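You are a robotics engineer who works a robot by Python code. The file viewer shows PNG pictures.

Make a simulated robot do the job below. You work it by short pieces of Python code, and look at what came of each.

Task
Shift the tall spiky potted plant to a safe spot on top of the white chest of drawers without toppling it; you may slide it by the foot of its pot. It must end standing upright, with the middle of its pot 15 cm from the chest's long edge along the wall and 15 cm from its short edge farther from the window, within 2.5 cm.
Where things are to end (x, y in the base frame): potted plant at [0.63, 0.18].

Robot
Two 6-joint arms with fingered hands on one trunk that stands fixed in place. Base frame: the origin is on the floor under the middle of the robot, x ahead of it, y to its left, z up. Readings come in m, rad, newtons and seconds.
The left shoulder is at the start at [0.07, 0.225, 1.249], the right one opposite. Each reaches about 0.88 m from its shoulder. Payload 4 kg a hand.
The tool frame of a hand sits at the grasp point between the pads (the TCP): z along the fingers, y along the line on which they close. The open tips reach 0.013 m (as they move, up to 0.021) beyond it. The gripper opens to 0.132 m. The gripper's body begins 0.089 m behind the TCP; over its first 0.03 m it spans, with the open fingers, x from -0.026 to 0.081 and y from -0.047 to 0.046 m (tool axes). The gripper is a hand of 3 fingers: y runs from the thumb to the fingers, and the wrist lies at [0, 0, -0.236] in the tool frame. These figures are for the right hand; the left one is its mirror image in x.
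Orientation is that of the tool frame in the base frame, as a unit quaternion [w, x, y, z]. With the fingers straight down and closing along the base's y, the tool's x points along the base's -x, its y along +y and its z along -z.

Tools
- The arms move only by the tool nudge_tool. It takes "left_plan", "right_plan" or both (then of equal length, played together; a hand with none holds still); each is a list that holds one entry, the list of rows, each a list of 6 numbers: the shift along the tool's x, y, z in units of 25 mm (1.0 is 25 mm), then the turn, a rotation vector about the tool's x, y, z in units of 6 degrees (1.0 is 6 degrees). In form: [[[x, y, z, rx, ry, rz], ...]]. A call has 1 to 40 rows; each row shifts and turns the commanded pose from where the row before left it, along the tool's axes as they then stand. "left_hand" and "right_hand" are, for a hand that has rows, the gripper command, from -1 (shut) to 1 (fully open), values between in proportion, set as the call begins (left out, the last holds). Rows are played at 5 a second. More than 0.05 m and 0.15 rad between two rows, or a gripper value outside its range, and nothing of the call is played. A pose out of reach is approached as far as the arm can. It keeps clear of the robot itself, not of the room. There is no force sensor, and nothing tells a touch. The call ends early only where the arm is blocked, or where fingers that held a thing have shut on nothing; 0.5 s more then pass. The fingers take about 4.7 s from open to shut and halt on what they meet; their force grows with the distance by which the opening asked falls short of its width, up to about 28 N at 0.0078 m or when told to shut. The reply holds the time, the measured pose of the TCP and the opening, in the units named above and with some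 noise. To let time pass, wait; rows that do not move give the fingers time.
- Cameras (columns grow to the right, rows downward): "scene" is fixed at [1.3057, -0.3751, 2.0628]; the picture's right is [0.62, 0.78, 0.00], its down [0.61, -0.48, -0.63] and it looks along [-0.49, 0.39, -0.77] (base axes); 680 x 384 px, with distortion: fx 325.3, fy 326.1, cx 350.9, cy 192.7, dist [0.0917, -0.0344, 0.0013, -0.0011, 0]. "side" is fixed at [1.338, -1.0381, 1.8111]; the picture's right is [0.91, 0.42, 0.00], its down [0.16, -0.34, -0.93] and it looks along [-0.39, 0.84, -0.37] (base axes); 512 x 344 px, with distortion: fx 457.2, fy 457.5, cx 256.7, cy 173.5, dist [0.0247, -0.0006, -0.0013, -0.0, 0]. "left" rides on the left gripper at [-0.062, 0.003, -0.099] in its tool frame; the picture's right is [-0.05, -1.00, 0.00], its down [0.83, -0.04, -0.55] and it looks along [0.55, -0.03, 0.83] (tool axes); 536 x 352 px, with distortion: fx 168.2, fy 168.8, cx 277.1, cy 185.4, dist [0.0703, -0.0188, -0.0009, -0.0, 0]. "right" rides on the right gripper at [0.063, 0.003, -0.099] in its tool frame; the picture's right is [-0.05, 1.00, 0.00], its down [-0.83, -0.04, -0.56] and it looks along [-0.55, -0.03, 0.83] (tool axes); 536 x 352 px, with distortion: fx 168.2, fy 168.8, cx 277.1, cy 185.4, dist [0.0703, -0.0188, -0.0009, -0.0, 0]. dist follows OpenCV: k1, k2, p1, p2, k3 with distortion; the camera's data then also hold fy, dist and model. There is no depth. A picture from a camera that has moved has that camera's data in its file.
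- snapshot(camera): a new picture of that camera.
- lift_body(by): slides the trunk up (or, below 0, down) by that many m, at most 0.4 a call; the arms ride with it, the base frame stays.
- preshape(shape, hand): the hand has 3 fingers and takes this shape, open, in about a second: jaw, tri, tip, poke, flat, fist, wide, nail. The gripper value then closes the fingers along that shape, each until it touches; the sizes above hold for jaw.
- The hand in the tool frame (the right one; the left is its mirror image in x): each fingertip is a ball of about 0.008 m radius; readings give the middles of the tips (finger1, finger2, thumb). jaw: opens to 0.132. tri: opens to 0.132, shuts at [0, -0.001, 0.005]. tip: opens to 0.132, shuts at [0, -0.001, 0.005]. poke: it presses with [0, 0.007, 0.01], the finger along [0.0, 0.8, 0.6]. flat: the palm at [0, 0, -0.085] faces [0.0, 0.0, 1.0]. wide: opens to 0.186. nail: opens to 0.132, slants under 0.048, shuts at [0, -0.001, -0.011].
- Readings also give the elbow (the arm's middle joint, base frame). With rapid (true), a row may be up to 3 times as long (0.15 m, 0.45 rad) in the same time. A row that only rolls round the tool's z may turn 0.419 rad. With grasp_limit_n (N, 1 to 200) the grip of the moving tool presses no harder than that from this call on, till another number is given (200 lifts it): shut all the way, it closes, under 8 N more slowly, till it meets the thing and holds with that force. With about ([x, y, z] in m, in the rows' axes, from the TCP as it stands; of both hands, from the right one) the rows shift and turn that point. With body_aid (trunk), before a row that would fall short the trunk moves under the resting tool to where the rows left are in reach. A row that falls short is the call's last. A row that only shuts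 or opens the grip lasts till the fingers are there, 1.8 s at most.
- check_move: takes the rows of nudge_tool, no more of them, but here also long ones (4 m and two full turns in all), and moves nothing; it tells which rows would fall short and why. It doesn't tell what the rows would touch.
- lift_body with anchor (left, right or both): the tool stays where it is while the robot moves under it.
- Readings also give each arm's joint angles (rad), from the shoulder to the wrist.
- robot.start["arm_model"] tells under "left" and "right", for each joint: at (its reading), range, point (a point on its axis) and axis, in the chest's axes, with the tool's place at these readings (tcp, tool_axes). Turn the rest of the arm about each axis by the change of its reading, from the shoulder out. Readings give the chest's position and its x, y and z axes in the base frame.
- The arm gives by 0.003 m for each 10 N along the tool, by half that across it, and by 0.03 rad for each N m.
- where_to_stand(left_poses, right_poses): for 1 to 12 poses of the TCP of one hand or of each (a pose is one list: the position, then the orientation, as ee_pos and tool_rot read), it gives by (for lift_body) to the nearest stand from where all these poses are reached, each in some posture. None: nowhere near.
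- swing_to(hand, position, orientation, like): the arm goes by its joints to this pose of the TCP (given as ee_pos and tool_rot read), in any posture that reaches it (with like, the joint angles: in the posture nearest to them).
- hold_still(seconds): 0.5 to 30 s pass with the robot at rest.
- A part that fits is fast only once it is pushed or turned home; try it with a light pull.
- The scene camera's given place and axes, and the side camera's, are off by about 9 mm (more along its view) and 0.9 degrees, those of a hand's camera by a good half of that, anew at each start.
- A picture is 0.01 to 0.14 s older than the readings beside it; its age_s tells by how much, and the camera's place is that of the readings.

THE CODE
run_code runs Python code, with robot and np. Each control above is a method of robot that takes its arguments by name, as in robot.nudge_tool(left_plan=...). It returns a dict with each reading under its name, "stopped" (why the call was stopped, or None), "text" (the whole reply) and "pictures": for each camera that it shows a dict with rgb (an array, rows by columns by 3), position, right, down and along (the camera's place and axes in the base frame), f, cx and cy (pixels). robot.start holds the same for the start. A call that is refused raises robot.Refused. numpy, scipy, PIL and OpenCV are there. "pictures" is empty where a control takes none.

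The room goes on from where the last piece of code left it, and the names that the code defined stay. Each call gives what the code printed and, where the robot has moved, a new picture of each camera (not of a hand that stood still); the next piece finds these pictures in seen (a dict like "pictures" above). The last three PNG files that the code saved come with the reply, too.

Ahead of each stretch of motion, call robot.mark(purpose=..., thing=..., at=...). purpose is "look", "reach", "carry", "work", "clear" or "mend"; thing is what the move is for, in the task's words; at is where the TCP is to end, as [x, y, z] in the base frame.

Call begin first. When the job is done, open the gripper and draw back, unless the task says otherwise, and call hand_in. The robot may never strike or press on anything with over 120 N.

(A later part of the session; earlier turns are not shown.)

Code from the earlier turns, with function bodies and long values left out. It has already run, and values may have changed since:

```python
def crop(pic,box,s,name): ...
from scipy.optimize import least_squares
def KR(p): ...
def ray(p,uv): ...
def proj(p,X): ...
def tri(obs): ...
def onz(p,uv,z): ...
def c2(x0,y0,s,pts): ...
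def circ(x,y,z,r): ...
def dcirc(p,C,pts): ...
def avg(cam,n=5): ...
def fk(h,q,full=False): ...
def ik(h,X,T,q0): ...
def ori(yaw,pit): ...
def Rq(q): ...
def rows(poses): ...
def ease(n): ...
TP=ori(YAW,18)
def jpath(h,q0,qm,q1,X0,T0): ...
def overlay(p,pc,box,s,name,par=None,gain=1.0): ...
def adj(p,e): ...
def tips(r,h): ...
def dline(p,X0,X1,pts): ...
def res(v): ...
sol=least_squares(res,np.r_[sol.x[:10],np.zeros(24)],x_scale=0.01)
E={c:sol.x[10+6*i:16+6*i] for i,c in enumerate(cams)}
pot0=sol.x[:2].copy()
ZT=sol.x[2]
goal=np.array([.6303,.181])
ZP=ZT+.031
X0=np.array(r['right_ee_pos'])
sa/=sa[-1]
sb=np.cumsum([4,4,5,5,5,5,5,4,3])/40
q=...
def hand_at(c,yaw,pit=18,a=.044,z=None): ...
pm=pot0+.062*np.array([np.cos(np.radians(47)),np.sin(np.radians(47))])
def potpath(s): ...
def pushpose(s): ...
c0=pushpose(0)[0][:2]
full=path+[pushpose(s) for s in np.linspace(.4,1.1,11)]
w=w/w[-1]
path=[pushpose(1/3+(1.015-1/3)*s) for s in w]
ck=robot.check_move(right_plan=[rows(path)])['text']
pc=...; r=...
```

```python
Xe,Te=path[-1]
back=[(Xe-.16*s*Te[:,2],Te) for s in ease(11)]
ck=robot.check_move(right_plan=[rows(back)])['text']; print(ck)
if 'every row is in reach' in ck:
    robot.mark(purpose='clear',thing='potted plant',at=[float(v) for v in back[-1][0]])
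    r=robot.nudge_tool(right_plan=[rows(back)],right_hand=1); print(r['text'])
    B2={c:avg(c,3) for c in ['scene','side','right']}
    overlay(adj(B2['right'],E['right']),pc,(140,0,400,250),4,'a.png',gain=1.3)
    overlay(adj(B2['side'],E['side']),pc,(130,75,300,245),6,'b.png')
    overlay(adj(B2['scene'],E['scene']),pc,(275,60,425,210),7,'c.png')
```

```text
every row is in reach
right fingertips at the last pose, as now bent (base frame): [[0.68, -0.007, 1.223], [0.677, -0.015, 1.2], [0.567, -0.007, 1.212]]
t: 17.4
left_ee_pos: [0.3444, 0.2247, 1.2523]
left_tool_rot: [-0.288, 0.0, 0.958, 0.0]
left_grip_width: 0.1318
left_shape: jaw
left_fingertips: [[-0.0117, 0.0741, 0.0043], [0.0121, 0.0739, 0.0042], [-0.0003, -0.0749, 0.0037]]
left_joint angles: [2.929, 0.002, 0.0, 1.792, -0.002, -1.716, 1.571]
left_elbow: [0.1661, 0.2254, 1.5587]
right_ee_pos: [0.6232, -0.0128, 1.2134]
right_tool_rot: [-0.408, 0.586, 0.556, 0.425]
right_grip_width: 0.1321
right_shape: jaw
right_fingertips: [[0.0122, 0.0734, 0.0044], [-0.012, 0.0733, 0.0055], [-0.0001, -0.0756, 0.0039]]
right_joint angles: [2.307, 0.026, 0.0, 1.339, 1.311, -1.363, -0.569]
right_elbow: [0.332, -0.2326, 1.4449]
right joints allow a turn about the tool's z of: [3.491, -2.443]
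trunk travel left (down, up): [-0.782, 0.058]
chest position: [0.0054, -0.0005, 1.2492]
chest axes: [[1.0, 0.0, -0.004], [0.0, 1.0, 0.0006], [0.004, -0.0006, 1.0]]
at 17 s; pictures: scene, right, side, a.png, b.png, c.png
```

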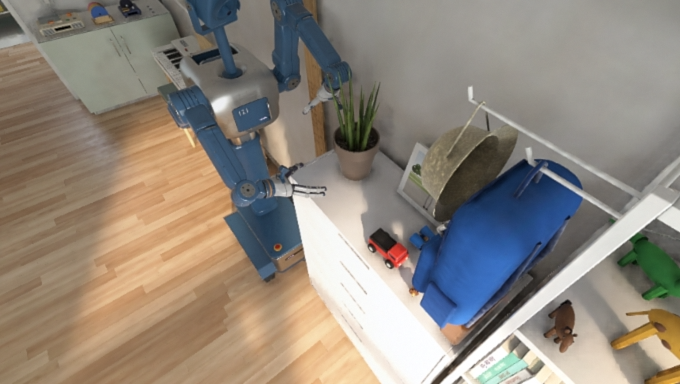

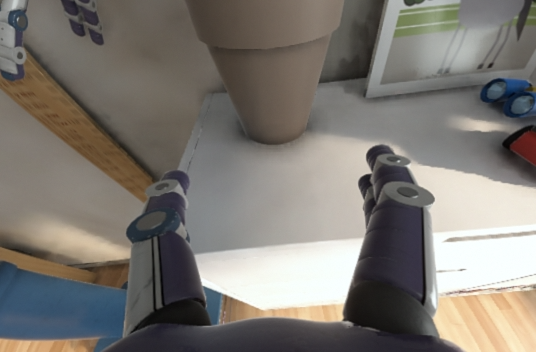

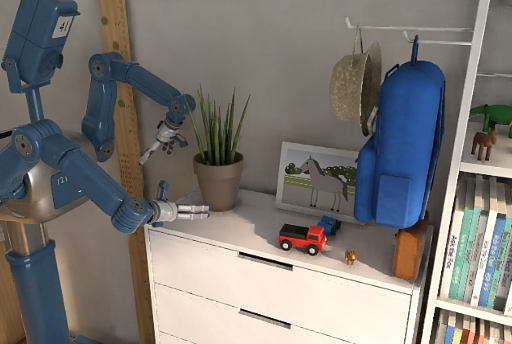

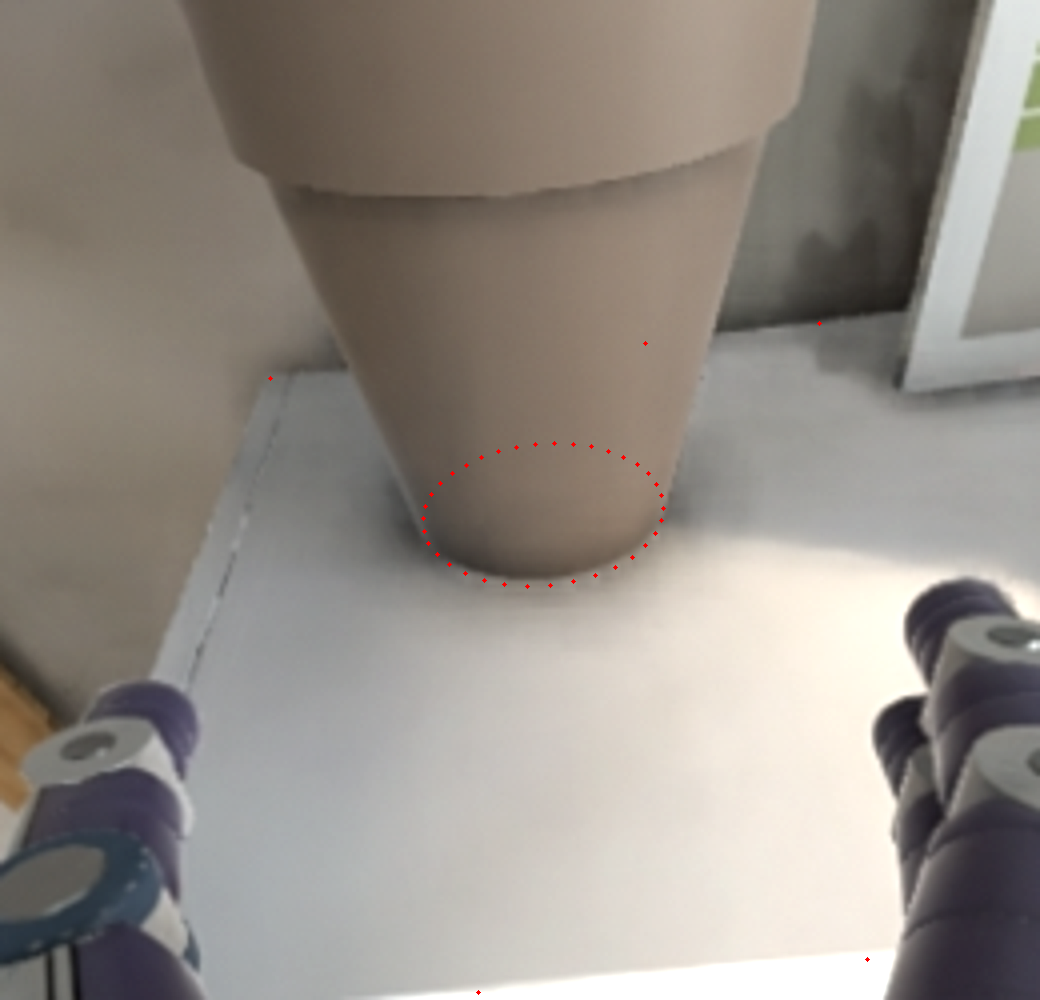

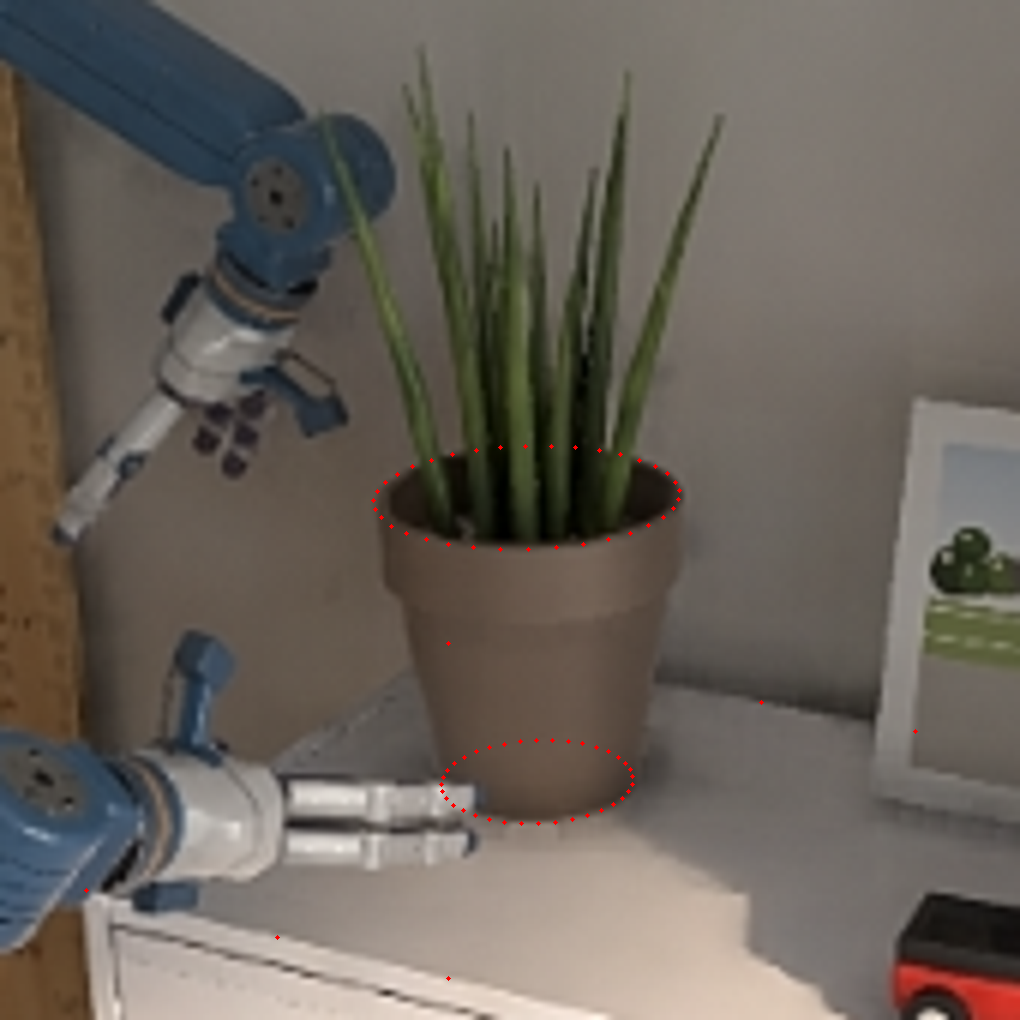

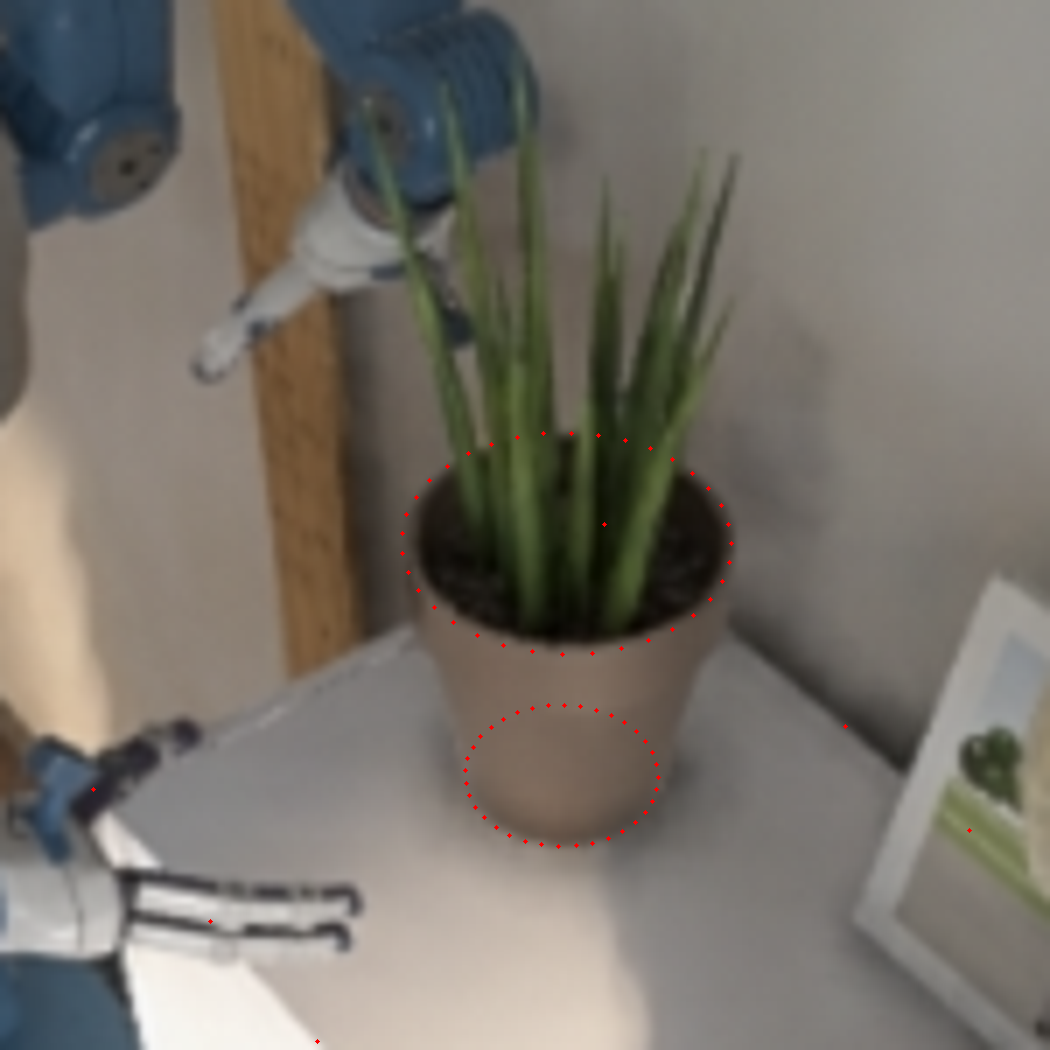

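```python
F={c:adj(B2[c],E[c]) for c in B2}
pts=c2(140,0,4,[(428,541),(470,570),(530,579),(590,569),(635,548),(662,512)])
s=least_squares(lambda v:dcirc(F['right'],circ(v[0],v[1],ZT,sol.x[5]),pts),[.63,.18]); print('pot',s.x.round(4),'to edges',(s.x[0]-sol.x[6]).round(4),(sol.x[9]-s.x[1]).round(4))
wr=np.array(r['left_ee_pos'])-.236*Rq(r['left_tool_rot'])[:,2]
for a,b in[((365,97),(322,112)),((520,45),(405,85)),((443,80),(421,45))]:
    X,e=tri([(F['scene'],c2(275,60,7,[a])[0]),(F['side'],c2(130,75,6,[b])[0])]); print(X.round(3),e,np.linalg.norm(X[:2]-wr[:2]).round(3))
```

```text
pot [0.6298 0.1838] to edges 0.1492 0.1478
[0.542 0.134 1.515] [array([0.4, 0.6]), array([-0.5, -0.5])] 0.113
[0.542 0.218 1.512] [array([-0.1, -0.1]), array([0.1, 0.1])] 0.067
[0.606 0.13  1.555] [array([0.4, 0.5]), array([-0.4, -0.4])] 0.162
at 17 s; pictures: none, as the robot has not moved
```

Request:
hand_in()

```text
Handed in.
```

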